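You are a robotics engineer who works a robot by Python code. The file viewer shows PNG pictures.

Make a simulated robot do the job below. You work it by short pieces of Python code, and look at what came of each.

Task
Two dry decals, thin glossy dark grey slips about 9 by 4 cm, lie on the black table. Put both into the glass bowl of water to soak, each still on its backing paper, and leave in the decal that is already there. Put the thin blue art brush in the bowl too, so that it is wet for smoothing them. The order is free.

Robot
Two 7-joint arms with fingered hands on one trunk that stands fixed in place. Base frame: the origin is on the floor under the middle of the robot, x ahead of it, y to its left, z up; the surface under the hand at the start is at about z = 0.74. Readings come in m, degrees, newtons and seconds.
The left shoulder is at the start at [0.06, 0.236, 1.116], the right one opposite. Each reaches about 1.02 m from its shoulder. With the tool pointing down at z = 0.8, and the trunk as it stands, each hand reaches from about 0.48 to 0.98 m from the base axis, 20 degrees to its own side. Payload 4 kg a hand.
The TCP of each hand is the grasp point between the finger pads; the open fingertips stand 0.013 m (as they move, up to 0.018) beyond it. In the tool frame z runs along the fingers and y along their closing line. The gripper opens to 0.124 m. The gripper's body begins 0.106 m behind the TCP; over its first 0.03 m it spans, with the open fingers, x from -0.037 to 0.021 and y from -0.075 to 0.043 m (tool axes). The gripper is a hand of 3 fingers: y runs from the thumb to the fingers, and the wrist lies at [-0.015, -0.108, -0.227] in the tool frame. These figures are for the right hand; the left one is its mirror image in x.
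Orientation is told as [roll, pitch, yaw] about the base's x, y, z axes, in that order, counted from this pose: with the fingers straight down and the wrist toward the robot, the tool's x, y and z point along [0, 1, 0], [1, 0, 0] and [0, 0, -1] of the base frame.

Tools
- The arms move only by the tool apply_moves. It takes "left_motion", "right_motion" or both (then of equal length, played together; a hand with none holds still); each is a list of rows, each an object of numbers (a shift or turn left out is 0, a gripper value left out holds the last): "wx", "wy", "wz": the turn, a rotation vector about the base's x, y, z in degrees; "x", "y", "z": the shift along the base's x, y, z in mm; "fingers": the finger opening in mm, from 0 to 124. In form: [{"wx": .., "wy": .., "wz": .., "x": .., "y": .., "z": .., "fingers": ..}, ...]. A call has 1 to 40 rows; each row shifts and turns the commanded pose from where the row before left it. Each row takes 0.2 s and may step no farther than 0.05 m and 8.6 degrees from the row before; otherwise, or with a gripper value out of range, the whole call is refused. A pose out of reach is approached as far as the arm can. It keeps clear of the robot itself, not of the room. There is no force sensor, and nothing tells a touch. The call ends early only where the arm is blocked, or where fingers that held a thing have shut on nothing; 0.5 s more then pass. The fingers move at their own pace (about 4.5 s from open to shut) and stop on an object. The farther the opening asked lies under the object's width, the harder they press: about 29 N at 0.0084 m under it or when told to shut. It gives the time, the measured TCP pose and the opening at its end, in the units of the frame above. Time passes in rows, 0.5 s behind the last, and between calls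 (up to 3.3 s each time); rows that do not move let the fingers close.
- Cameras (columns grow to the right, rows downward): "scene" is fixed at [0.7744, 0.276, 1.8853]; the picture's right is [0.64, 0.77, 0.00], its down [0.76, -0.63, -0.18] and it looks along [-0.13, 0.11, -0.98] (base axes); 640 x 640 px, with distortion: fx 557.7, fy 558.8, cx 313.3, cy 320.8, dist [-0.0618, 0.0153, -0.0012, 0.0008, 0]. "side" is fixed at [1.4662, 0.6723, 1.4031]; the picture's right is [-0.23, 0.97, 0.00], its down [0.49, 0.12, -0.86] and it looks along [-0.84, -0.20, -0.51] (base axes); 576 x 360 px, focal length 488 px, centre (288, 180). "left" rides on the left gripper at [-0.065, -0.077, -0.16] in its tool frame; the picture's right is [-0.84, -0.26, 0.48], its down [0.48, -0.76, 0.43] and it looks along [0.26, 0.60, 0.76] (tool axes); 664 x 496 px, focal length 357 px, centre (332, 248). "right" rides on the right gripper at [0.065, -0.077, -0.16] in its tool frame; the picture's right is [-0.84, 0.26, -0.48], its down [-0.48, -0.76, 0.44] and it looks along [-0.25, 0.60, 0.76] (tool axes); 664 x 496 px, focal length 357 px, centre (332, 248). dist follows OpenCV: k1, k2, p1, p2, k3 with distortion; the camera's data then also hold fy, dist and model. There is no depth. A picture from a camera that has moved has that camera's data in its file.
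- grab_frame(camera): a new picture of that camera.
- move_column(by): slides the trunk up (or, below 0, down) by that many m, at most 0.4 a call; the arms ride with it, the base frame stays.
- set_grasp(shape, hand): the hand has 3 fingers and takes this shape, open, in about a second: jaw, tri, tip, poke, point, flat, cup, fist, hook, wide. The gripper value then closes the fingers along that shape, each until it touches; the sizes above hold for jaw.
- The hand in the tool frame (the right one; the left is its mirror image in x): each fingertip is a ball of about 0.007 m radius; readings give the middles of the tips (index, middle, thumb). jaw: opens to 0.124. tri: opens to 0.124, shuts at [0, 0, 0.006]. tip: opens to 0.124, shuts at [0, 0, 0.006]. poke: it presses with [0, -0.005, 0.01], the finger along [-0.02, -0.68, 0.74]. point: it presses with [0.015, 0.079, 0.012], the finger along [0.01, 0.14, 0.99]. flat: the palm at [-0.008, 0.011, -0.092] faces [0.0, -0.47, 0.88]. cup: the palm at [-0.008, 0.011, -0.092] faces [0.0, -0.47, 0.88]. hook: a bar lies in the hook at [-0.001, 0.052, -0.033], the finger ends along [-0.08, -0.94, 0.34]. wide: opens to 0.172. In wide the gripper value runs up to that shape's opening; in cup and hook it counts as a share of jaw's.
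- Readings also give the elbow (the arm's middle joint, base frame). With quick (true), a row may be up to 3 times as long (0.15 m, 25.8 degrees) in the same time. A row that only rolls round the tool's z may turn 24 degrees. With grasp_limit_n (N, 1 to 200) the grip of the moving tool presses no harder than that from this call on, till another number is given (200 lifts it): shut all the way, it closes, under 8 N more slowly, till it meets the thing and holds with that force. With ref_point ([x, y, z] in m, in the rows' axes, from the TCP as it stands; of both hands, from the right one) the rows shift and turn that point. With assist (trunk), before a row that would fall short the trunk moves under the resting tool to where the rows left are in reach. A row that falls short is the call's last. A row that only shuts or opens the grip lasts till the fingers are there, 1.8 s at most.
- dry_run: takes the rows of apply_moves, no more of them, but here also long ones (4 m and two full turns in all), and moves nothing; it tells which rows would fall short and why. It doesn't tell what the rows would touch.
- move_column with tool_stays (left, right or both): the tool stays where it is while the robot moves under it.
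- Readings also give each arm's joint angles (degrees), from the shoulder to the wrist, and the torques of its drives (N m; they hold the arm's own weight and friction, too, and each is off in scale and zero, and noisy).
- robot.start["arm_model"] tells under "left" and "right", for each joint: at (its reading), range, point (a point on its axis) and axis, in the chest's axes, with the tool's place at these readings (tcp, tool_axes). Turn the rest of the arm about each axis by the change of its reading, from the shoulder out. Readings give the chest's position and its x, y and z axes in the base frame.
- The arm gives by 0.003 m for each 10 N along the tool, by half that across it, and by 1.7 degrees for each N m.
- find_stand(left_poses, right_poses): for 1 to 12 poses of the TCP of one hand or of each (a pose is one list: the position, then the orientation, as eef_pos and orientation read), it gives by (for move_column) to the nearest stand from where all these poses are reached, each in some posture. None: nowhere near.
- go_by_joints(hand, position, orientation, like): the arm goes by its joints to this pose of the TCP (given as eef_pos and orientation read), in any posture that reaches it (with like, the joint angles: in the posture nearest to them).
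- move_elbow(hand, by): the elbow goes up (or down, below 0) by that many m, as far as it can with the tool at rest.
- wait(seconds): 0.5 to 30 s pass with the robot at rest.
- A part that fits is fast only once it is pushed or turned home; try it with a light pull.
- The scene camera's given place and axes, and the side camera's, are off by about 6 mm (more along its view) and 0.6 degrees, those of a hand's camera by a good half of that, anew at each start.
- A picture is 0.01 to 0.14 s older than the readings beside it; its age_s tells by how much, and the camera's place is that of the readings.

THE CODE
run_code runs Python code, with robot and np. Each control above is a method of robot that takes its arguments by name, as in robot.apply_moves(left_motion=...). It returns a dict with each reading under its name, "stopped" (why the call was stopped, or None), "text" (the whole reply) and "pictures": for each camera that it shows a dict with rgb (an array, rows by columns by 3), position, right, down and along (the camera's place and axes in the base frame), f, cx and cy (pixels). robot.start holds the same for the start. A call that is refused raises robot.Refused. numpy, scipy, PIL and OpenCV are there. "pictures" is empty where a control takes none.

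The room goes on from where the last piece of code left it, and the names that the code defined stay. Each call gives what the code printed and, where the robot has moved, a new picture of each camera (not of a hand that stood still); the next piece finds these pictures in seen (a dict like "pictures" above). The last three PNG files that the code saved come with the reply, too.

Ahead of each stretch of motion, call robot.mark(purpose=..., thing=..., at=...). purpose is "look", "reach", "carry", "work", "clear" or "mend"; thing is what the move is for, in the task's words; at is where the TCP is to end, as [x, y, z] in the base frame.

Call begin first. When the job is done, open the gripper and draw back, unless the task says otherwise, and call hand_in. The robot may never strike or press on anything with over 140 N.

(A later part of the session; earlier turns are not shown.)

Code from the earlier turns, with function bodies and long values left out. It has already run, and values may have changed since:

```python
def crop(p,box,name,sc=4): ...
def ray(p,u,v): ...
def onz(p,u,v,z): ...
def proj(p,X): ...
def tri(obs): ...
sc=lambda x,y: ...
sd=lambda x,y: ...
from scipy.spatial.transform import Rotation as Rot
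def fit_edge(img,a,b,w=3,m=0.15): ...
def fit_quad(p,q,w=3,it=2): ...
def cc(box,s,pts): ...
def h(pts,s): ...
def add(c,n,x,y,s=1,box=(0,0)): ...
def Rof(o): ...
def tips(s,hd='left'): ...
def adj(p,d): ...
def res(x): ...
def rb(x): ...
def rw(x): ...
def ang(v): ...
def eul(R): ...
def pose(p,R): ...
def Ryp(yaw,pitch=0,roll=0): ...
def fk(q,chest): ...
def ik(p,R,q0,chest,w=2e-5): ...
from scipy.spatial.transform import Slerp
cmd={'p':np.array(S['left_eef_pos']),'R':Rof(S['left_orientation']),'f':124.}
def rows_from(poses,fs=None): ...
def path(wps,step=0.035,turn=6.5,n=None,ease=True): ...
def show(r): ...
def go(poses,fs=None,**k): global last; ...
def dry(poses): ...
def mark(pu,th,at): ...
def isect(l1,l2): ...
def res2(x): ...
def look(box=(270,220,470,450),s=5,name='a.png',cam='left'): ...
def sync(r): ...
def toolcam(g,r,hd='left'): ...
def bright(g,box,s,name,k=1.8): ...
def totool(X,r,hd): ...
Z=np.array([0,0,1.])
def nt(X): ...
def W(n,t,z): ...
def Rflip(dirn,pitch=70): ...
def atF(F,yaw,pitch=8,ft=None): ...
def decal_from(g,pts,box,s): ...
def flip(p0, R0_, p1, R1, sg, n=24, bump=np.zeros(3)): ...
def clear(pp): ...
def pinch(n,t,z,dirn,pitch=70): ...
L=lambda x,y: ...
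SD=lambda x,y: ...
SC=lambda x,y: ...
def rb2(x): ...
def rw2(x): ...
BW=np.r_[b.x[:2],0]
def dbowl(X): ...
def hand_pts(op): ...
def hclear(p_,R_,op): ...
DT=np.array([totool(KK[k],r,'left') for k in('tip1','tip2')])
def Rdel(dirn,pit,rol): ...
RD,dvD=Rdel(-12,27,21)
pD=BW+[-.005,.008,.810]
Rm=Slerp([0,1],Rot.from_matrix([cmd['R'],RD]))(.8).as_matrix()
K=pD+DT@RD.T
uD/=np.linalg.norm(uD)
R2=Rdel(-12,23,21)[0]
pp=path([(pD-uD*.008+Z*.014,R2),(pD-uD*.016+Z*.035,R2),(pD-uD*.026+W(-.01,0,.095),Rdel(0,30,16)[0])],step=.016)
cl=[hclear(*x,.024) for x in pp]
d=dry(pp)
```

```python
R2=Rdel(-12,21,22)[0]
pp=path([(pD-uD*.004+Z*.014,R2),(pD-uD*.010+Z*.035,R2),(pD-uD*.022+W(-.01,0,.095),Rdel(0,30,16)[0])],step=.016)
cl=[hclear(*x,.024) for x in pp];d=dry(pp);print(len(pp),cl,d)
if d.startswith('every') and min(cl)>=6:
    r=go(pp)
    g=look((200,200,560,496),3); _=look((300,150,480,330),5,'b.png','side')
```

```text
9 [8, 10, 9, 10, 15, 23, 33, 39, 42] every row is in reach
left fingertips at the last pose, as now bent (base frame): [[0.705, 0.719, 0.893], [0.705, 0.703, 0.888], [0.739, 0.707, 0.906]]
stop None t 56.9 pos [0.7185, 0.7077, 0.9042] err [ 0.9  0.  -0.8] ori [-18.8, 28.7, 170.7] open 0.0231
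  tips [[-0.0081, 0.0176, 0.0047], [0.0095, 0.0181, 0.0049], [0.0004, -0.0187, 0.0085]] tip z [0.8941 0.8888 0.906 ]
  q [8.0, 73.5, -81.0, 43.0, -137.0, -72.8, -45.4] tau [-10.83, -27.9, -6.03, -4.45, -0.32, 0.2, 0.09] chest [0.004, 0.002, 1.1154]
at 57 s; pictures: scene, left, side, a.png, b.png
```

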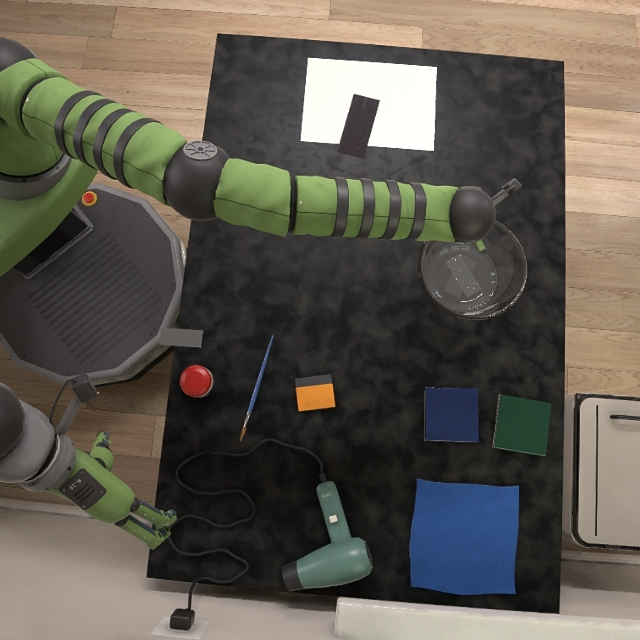

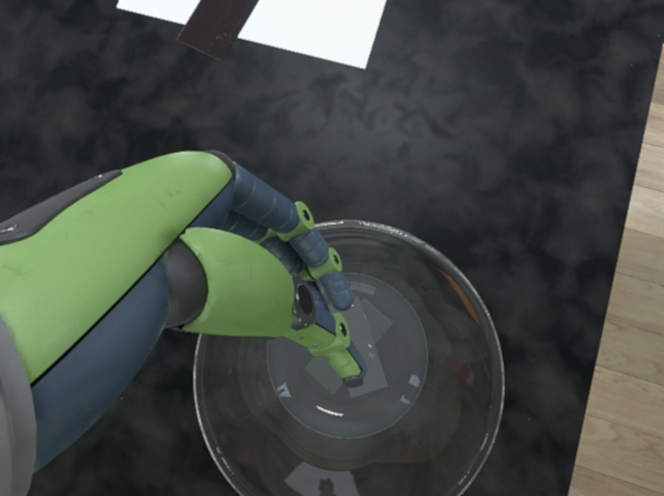

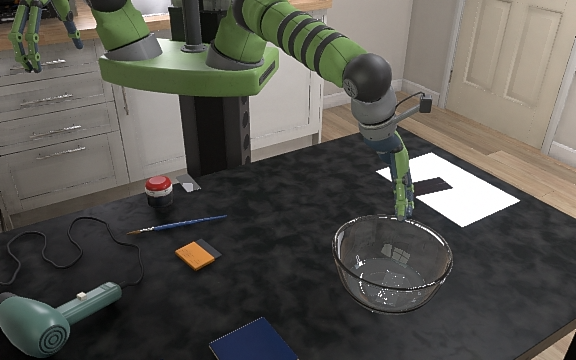

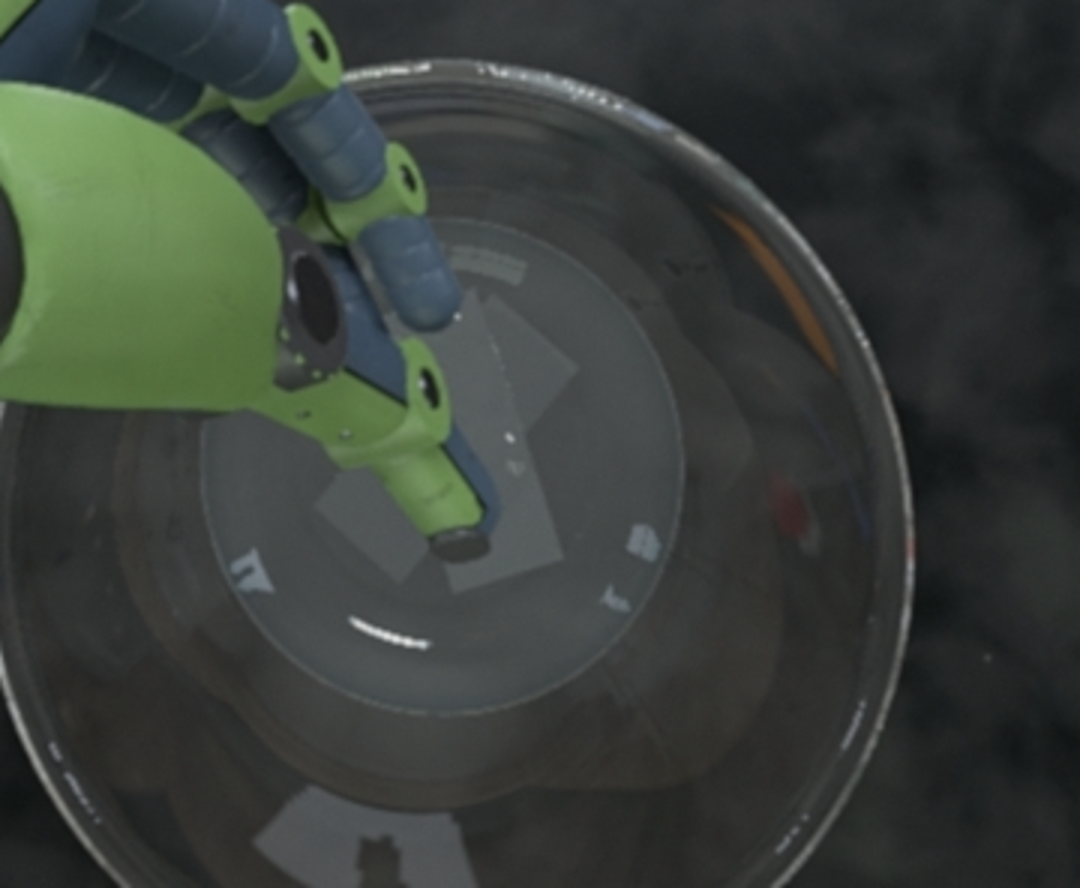

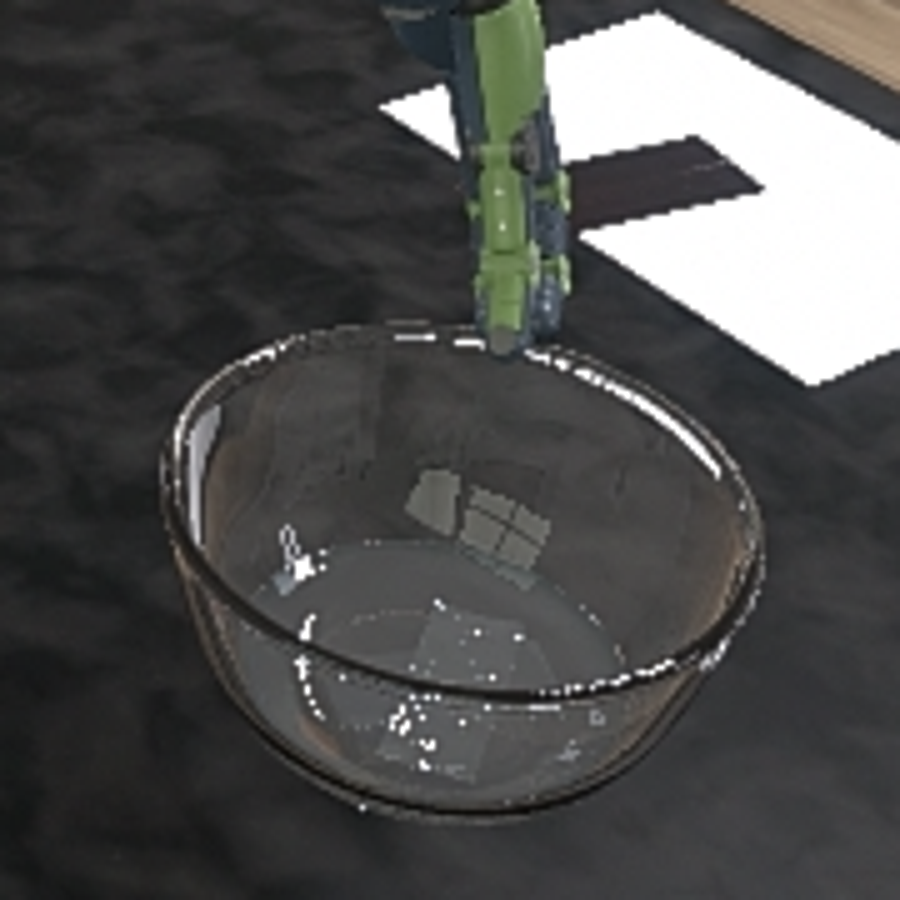

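```python
dA=50;RA=Rflip(dA)
pp=path([(W(.82,-.05,.92),Rflip(32,50)),(W(.56,-.15,.87),Rflip(48,66)),(W(.41,-.20,.825),RA),(W(.374,-.212,.785),RA),(W(.374,-.213,.746),RA)],step=.038)
save=dict(cmd);cmd['p'],cmd['R']=pp[-1]
psA=pinch(.422,-.2085,.7448,dA)
p2=path([psA],step=.014);cmd.update(save)
cl=clear(pp);print(cl[-14:],[hclear(*x,.028) for x in pp[:8]]);d=dry(pp+p2);print(len(pp+p2),d)
if d.startswith('every') and min(min(c) for c in cl)>=14:
    mark('reach','first dry decal',psA[0])
    r=go(pp+p2,28);print([nt(x) for x in tips(r)])
    g=look((250,190,520,470),4); _=look((400,195,550,335),6,'b.png','scene')
```

```text
[(128, 224), (119, 192), (109, 160), (98, 130), (87, 105), (77, 86), (68, 78), (59, 71), (49, 73), (44, 81), (38, 93), (32, 101), (24, 101), (19, 100)] [39, 36, 35, 44, 57, 78, 104, 128]
29 every row is in reach
left fingertips at the last pose, as now bent (base frame): [[0.438, 0.153, 0.725], [0.451, 0.143, 0.725], [0.454, 0.16, 0.759]]
stop None t 64.2 pos [0.4446, 0.1506, 0.7431] err [ 0.6  1.1 -1.7] ori [-1.2, 69.8, -131.0] open 0.0286
  tips [[-0.0076, 0.0209, 0.0054], [0.0099, 0.0213, 0.0052], [0.0003, -0.0232, 0.0078]] tip z [0.7217 0.7212 0.7622]
  q [-52.3, 73.0, -21.5, 127.2, -95.8, 26.9, 9.3] tau [-6.12, -19.43, -1.91, -0.17, 0.02, 0.6, 0.06] chest [0.0015, 0.0005, 1.1145]
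[array([ 0.418 , -0.2004,  0.7217]), array([ 0.4193, -0.2178,  0.7212]), array([ 0.4362, -0.207 ,  0.7622])]
at 64 s; pictures: scene, left, side, a.png, b.png
```

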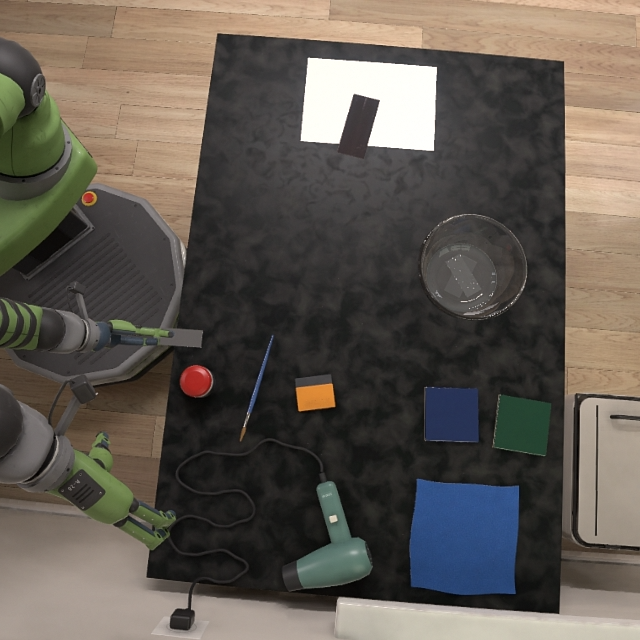

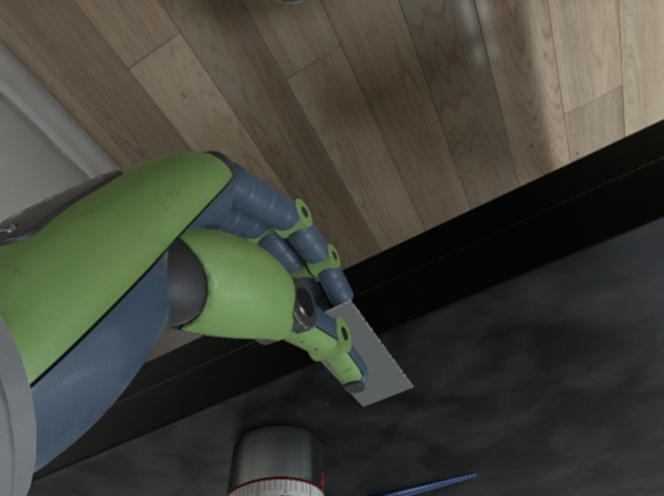

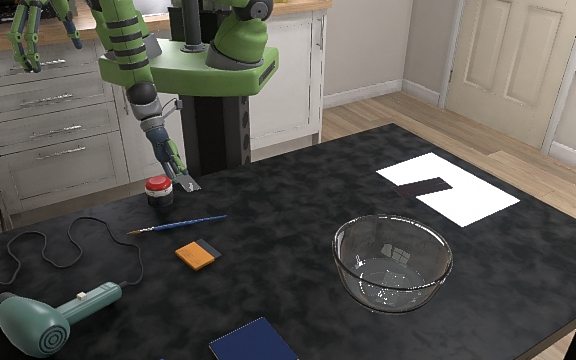

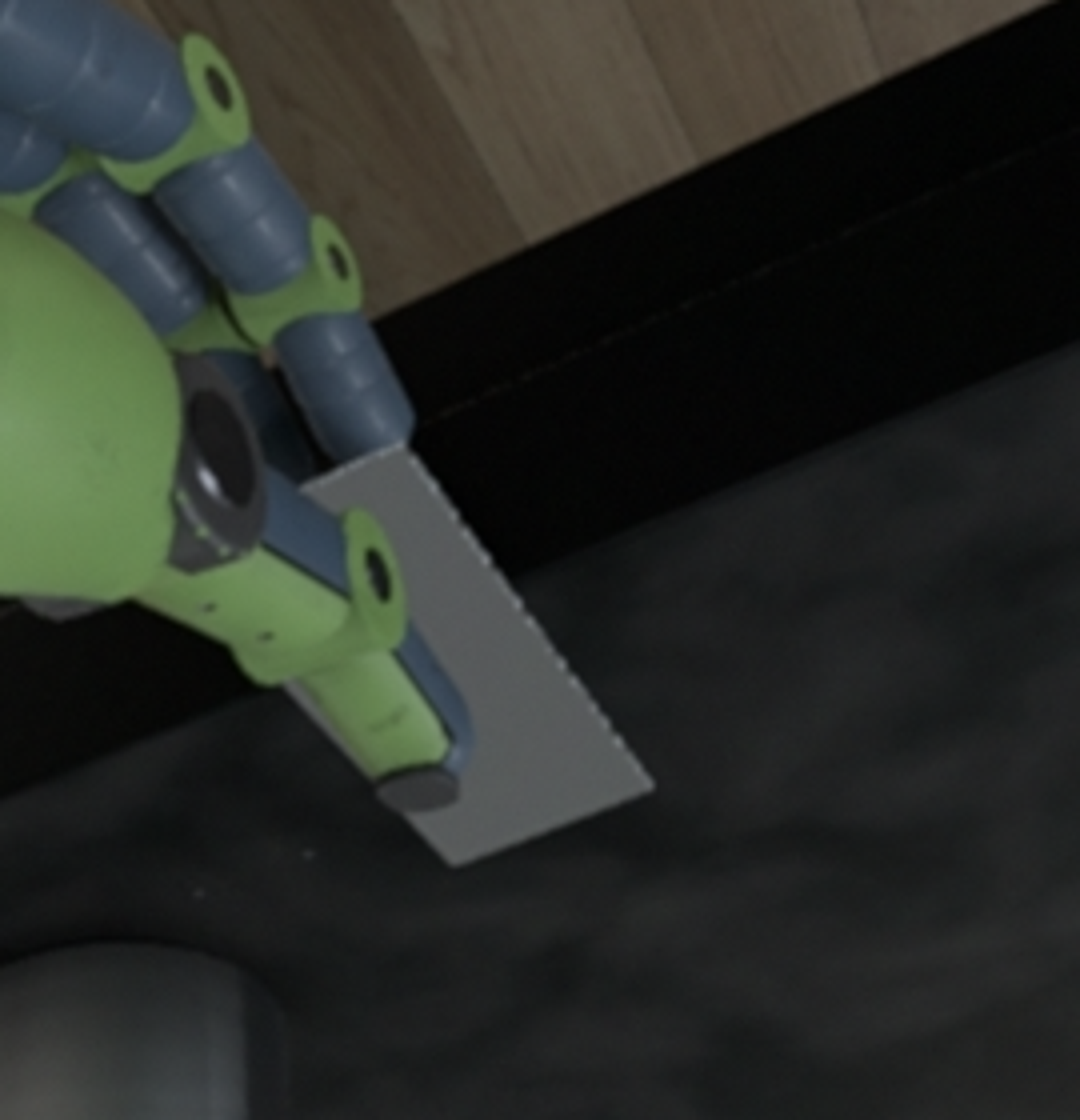

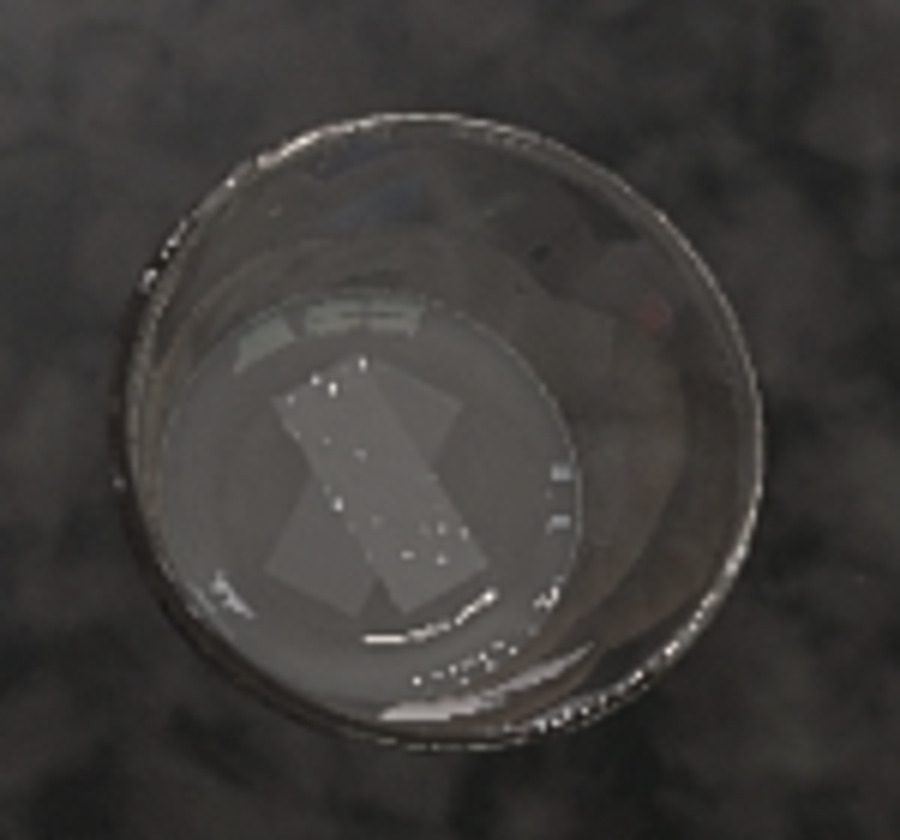

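```python
r=go([psA]*3,[0,0,0],grasp_limit_n=8)
g=look((250,190,520,470),4); _=look((130,120,230,210),10,'b.png','side')
```

```text
stop None t 66.3 pos [0.4447, 0.1506, 0.743] err [ 0.7  1.1 -1.8] ori [-1.2, 69.8, -131.1] open 0.0002
  tips [[-0.0098, 0.0019, 0.0064], [0.0081, 0.001, 0.0057], [-0.0002, -0.0102, 0.0067]] tip z [0.7391 0.74   0.7503]
  q [-52.3, 73.0, -21.5, 127.2, -95.8, 26.9, 9.3] tau [-6.61, -20.04, -1.71, 0.12, 0.09, 0.73, 0.01] chest [0.0015, 0.0005, 1.1145]
at 66 s; pictures: scene, left, side, a.png, b.png
```

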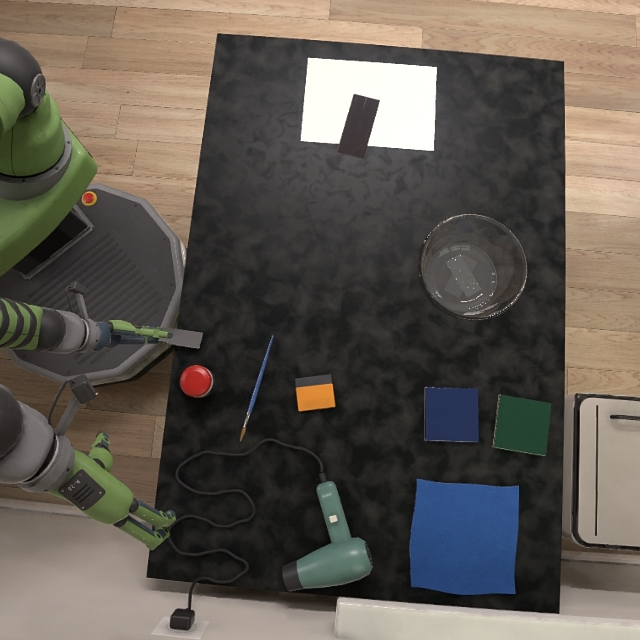

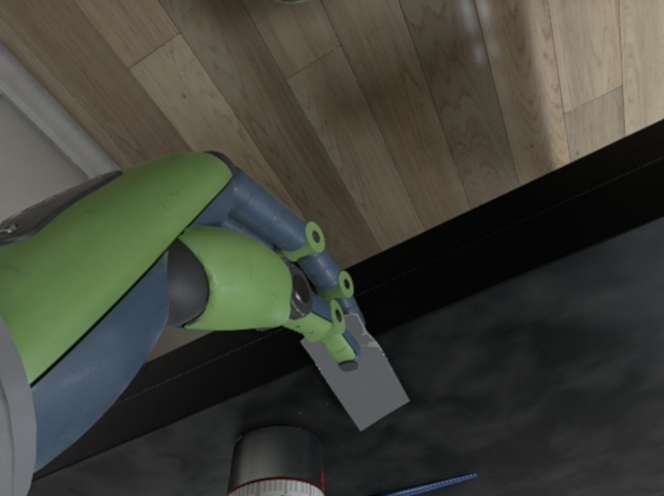

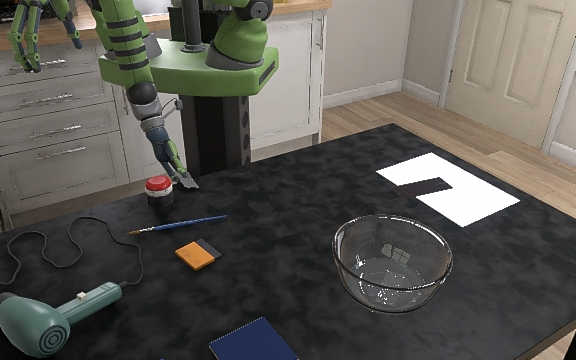

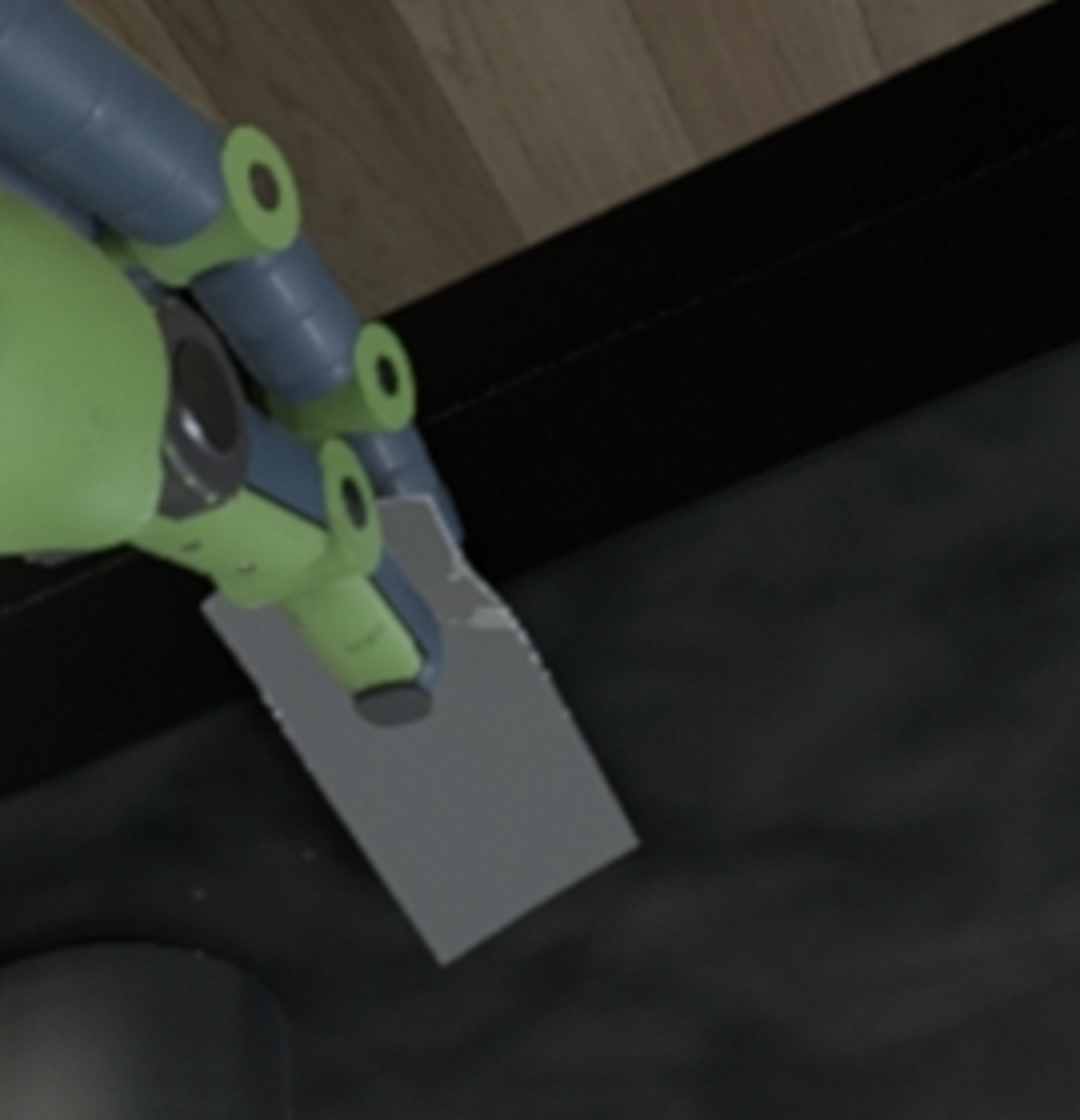

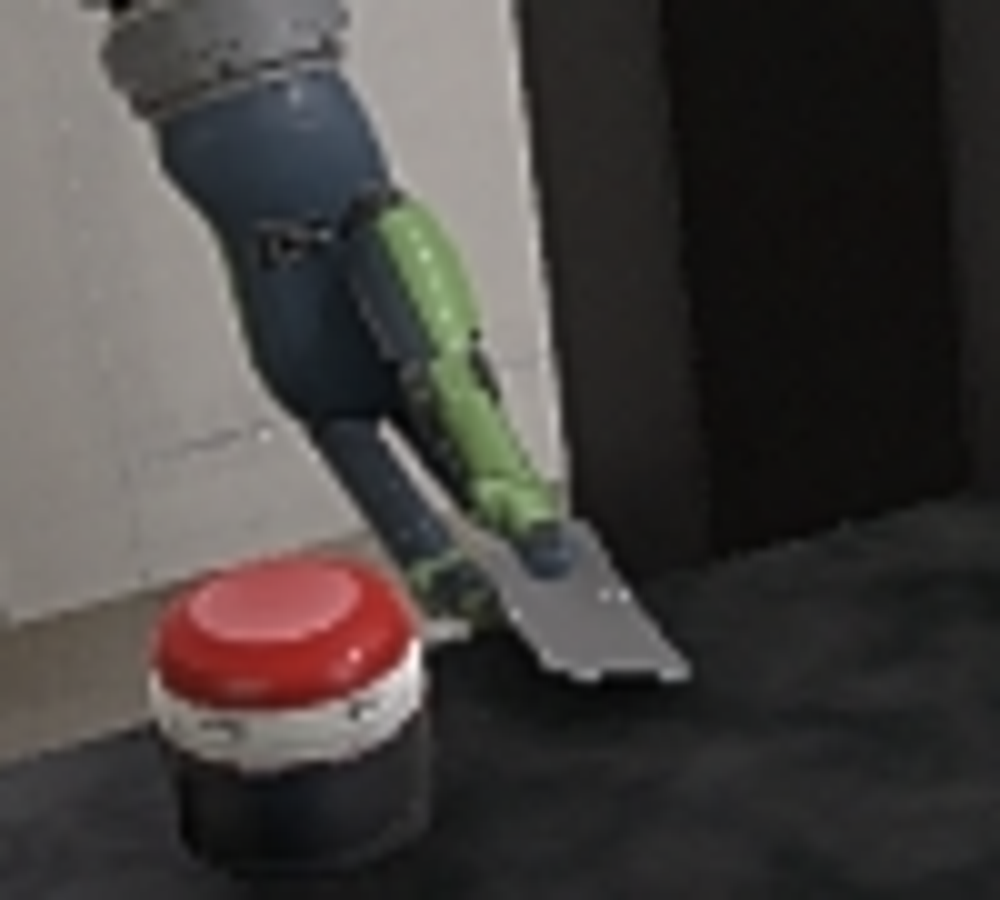

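```python
RD,dvD=Rdel(-12,26,21)
pp=path([(cmd['p']+Z*.03,RA),(W(.445,-.198,.825),RA),(W(.6,-.14,.885),Rflip(44,62)),(W(.82,-.055,.925),Rdel(22,44,7)[0]),(BW+[-.03,-.01,.915],Rdel(-5,30,18)[0]),(BW+[-.01,.006,.88],RD)],step=.033)
d=dry(pp+[(pD,RD)]);print(len(pp),d,clear(pp)[:10],[hclear(*x,0) for x in pp[-9:]],[round(1000*dbowl(p_+DT@R_.T).min()) for p_,R_ in pp[-11:]])
if d.startswith('every'):
    mark('carry','first dry decal',pD)
    r=go(pp)
    g=look((230,180,500,460),4); _=look((300,100,480,330),5,'b.png','side'); _=look((380,180,550,340),6,'c.png','scene')
```

```text
25 every row is in reach
left fingertips at the last pose, as now bent (base frame): [[0.75, 0.718, 0.806], [0.747, 0.702, 0.801], [0.759, 0.706, 0.807]] [(-7, 71), (-5, 71), (21, 69), (35, 64), (49, 65), (63, 67), (75, 77), (85, 87), (94, 103), (103, 125)] [107, 84, 65, 54, 48, 54, 56, 44, 39] [108, 84, 63, 45, 43, 47, 52, 57, 55, 47, 43]
stop None t 72.3 pos [0.7419, 0.7071, 0.8778] err [ 1.3  1.2 -2.2] ori [-23.0, 24.0, 158.3] open 0.0002
  tips [[-0.0099, 0.0023, 0.0048], [0.0085, 0.0008, 0.0049], [-0.0002, -0.0102, 0.0067]] tip z [0.8764 0.8703 0.8764]
  q [9.3, 76.7, -79.4, 38.8, -142.1, -68.4, -50.1] tau [-11.71, -28.3, -5.74, -3.9, -0.36, 0.39, 0.04] chest [0.0022, 0.0021, 1.1151]
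at 72 s; pictures: scene, left, side, a.png, b.png, c.png
```

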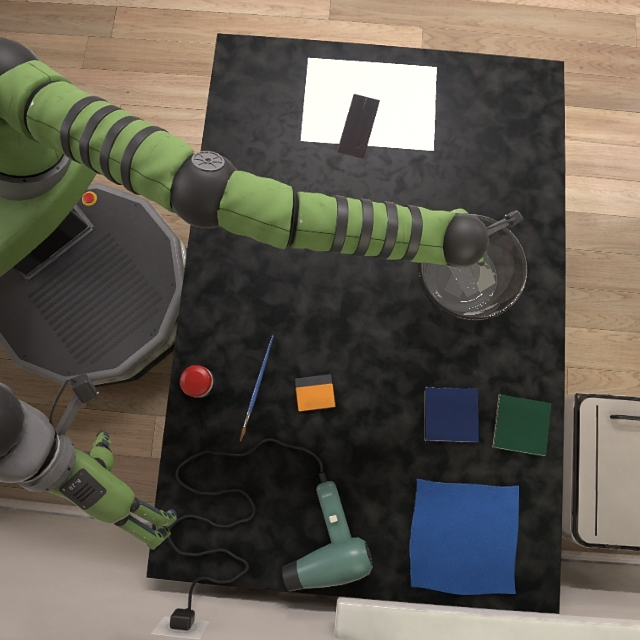

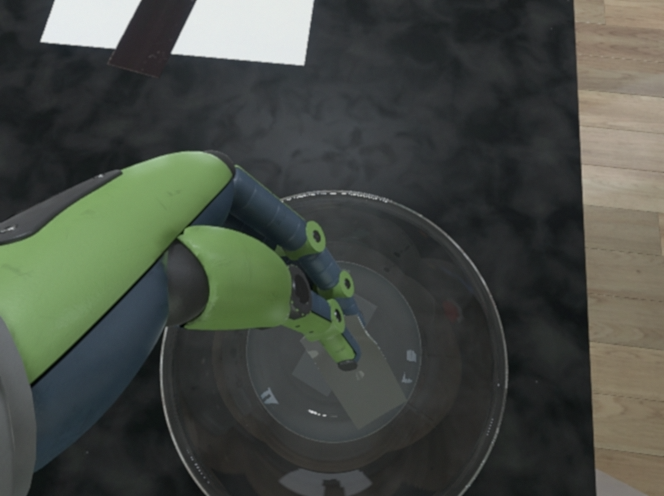

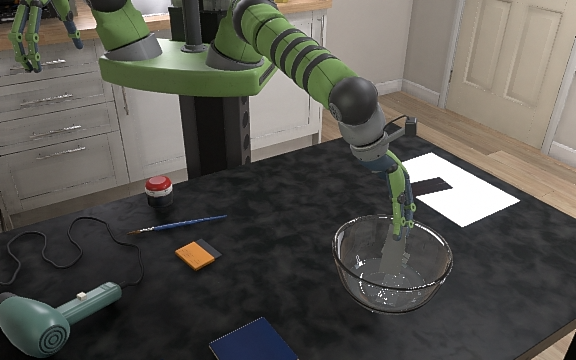

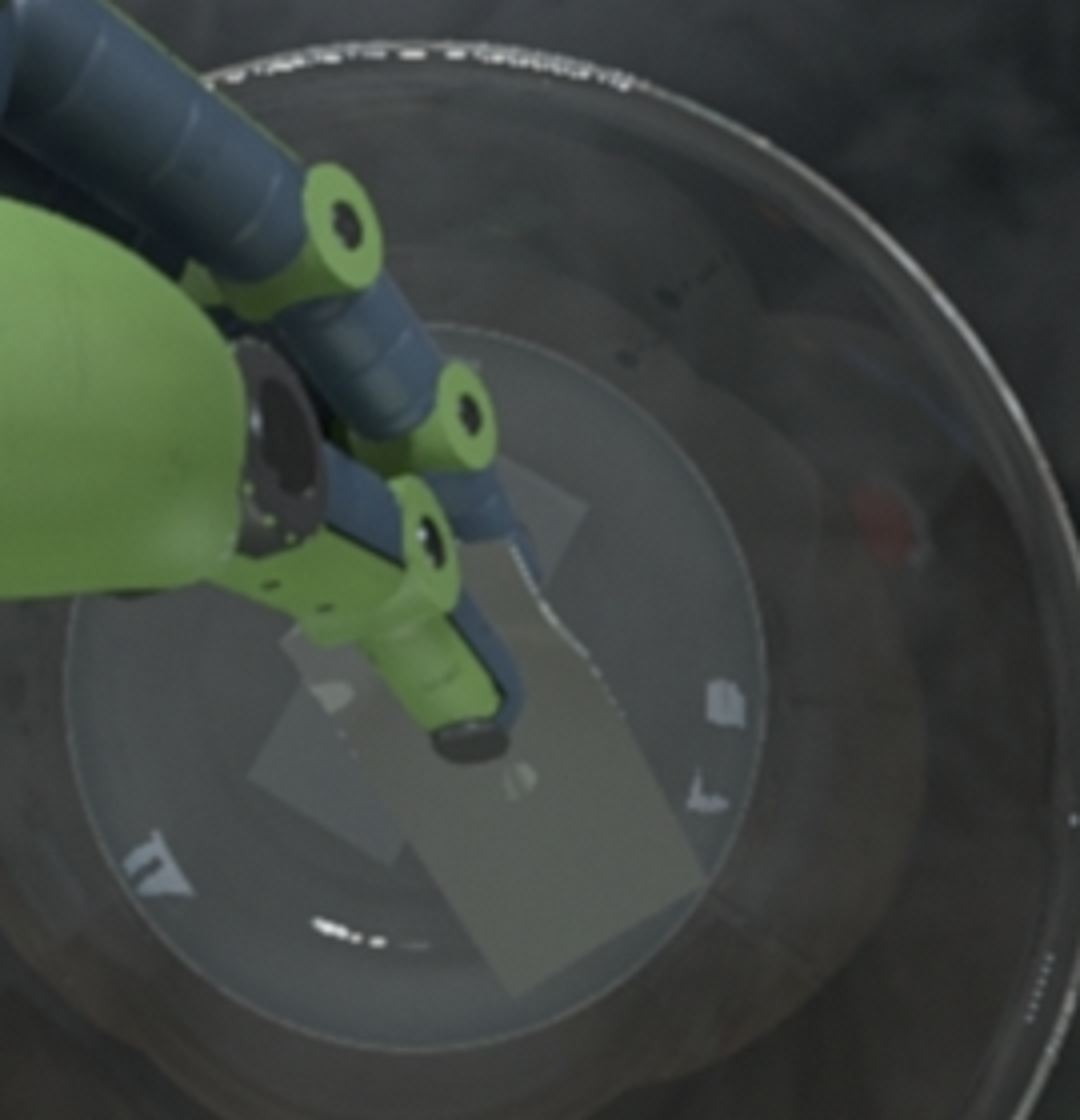

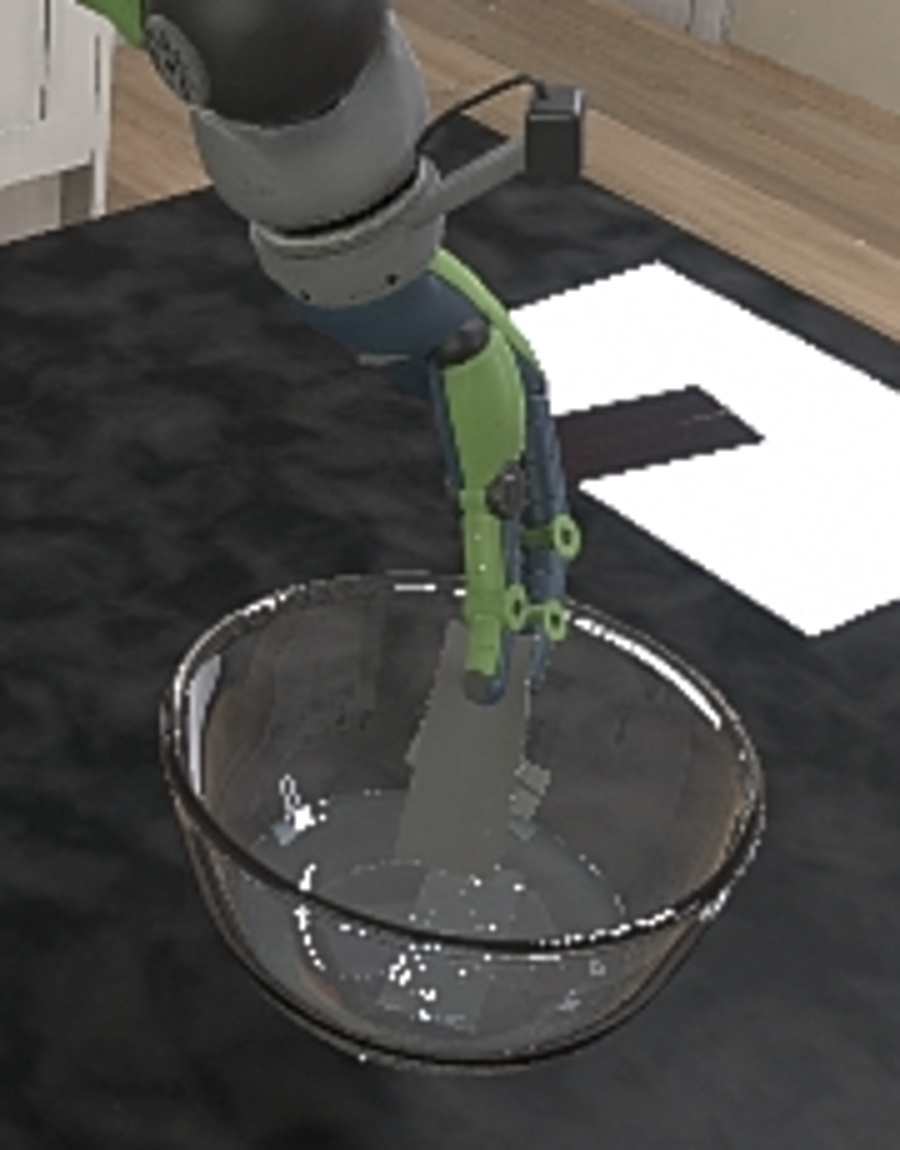

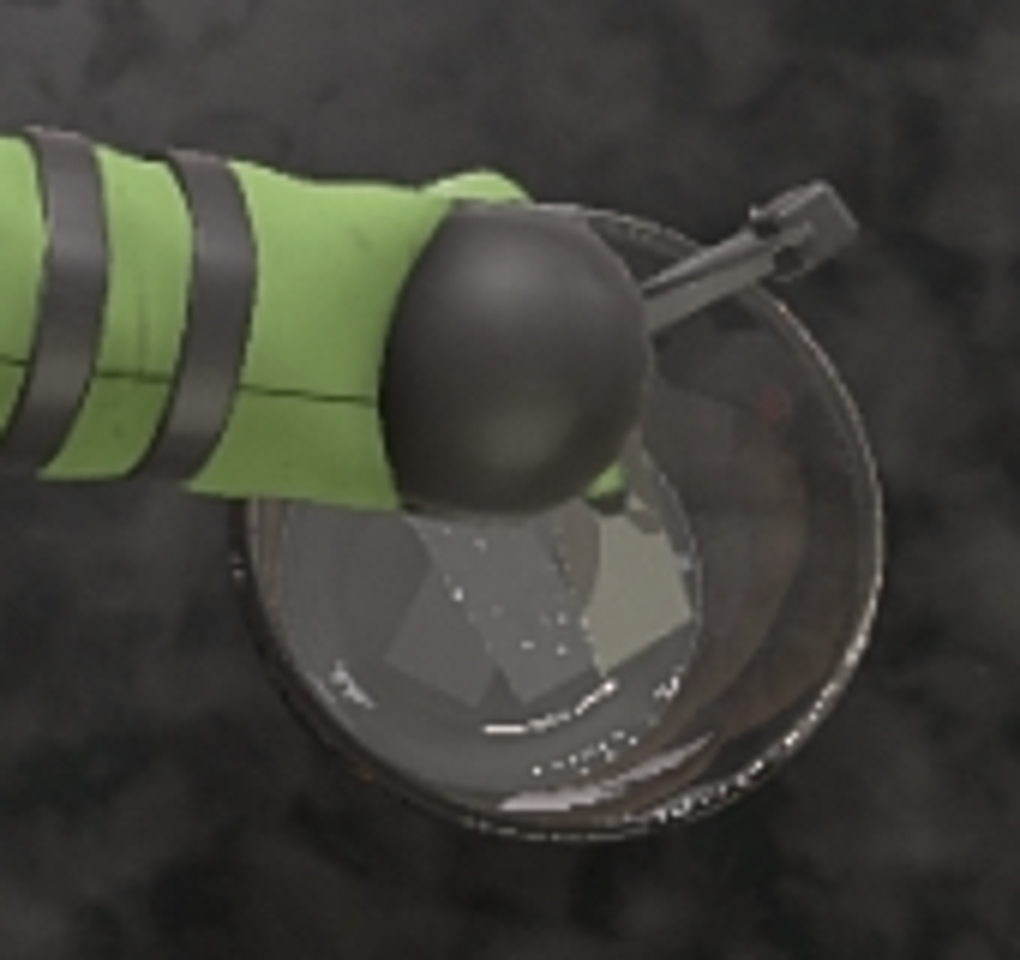

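```python
pD=BW+[-.004,.010,.812]
pp=path([(pD,RD)],step=.02);print([hclear(*x,0) for x in pp],hclear(pD,RD,.024))
r=go(pp)
if not r['stopped']:
    mark('clear','first dry decal',pD+Z*.1)
    r=go([(pD,RD)],[22])
    _=look((200,200,560,496),3,'c.png')
    R2=Rdel(-12,21,22)[0]
    pp=path([(pD-uD*.004+Z*.014,R2),(pD-uD*.010+Z*.035,R2),(pD-uD*.022+W(-.01,0,.095),Rdel(-16,20,22)[0])],step=.016)
    cl=[hclear(*x,.024) for x in pp];d=dry(pp);print(cl,d)
    if d.startswith('every') and min(cl)>=6:
        r=go(pp)
g=look((200,200,560,496),3); _=look((300,150,480,330),5,'b.png','side')
```

```text
[35, 28, 22, 19, 15, 14] 9
stop None t 74.8 pos [0.7472, 0.7094, 0.8102] err [ 0.6 -0.5 -1.8] ori [-23.4, 24.1, 158.2] open 0.0002
  tips [[-0.0099, 0.0023, 0.0048], [0.0085, 0.0008, 0.0049], [-0.0002, -0.0102, 0.0067]] tip z [0.8088 0.8027 0.8088]
  q [14.4, 82.3, -78.7, 31.7, -140.9, -66.7, -46.1] tau [-11.36, -29.37, -5.21, -3.42, -0.46, 0.37, 0.03] chest [0.0022, 0.0021, 1.1151]
stop None t 75.9 pos [0.7472, 0.7095, 0.8101] err [ 0.6 -0.4 -1.9] ori [-23.4, 24.1, 158.2] open 0.0216
  tips [[-0.0083, 0.0189, 0.0053], [0.0092, 0.018, 0.0043], [-0.0002, -0.0194, 0.0082]] tip z [0.801  0.7958 0.8112]
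  q [14.5, 82.3, -78.7, 31.6, -140.9, -66.7, -46.1] tau [-11.14, -29.01, -5.33, -3.96, -0.45, 0.3, 0.08] chest [0.0022, 0.0022, 1.1151]
[10, 11, 10, 13, 20, 30, 39, 45, 49] every row is in reach
left fingertips at the last pose, as now bent (base frame): [[0.708, 0.725, 0.899], [0.704, 0.71, 0.893], [0.74, 0.704, 0.905]]
stop None t 78.0 pos [0.7208, 0.7077, 0.9073] err [ 2.2 -2.   0.3] ori [-23.4, 18.3, 156.4] open 0.0215
  tips [[-0.0083, 0.0189, 0.0053], [0.0092, 0.018, 0.0043], [-0.0002, -0.0194, 0.0082]] tip z [0.8999 0.8944 0.9063]
  q [6.2, 76.7, -86.0, 42.4, -141.4, -71.2, -54.9] tau [-11.3, -27.73, -6.92, -3.29, -0.62, 0.25, 0.05] chest [0.0024, 0.0012, 1.1145]
at 78 s; pictures: scene, left, side, c.png, a.png, b.png
```

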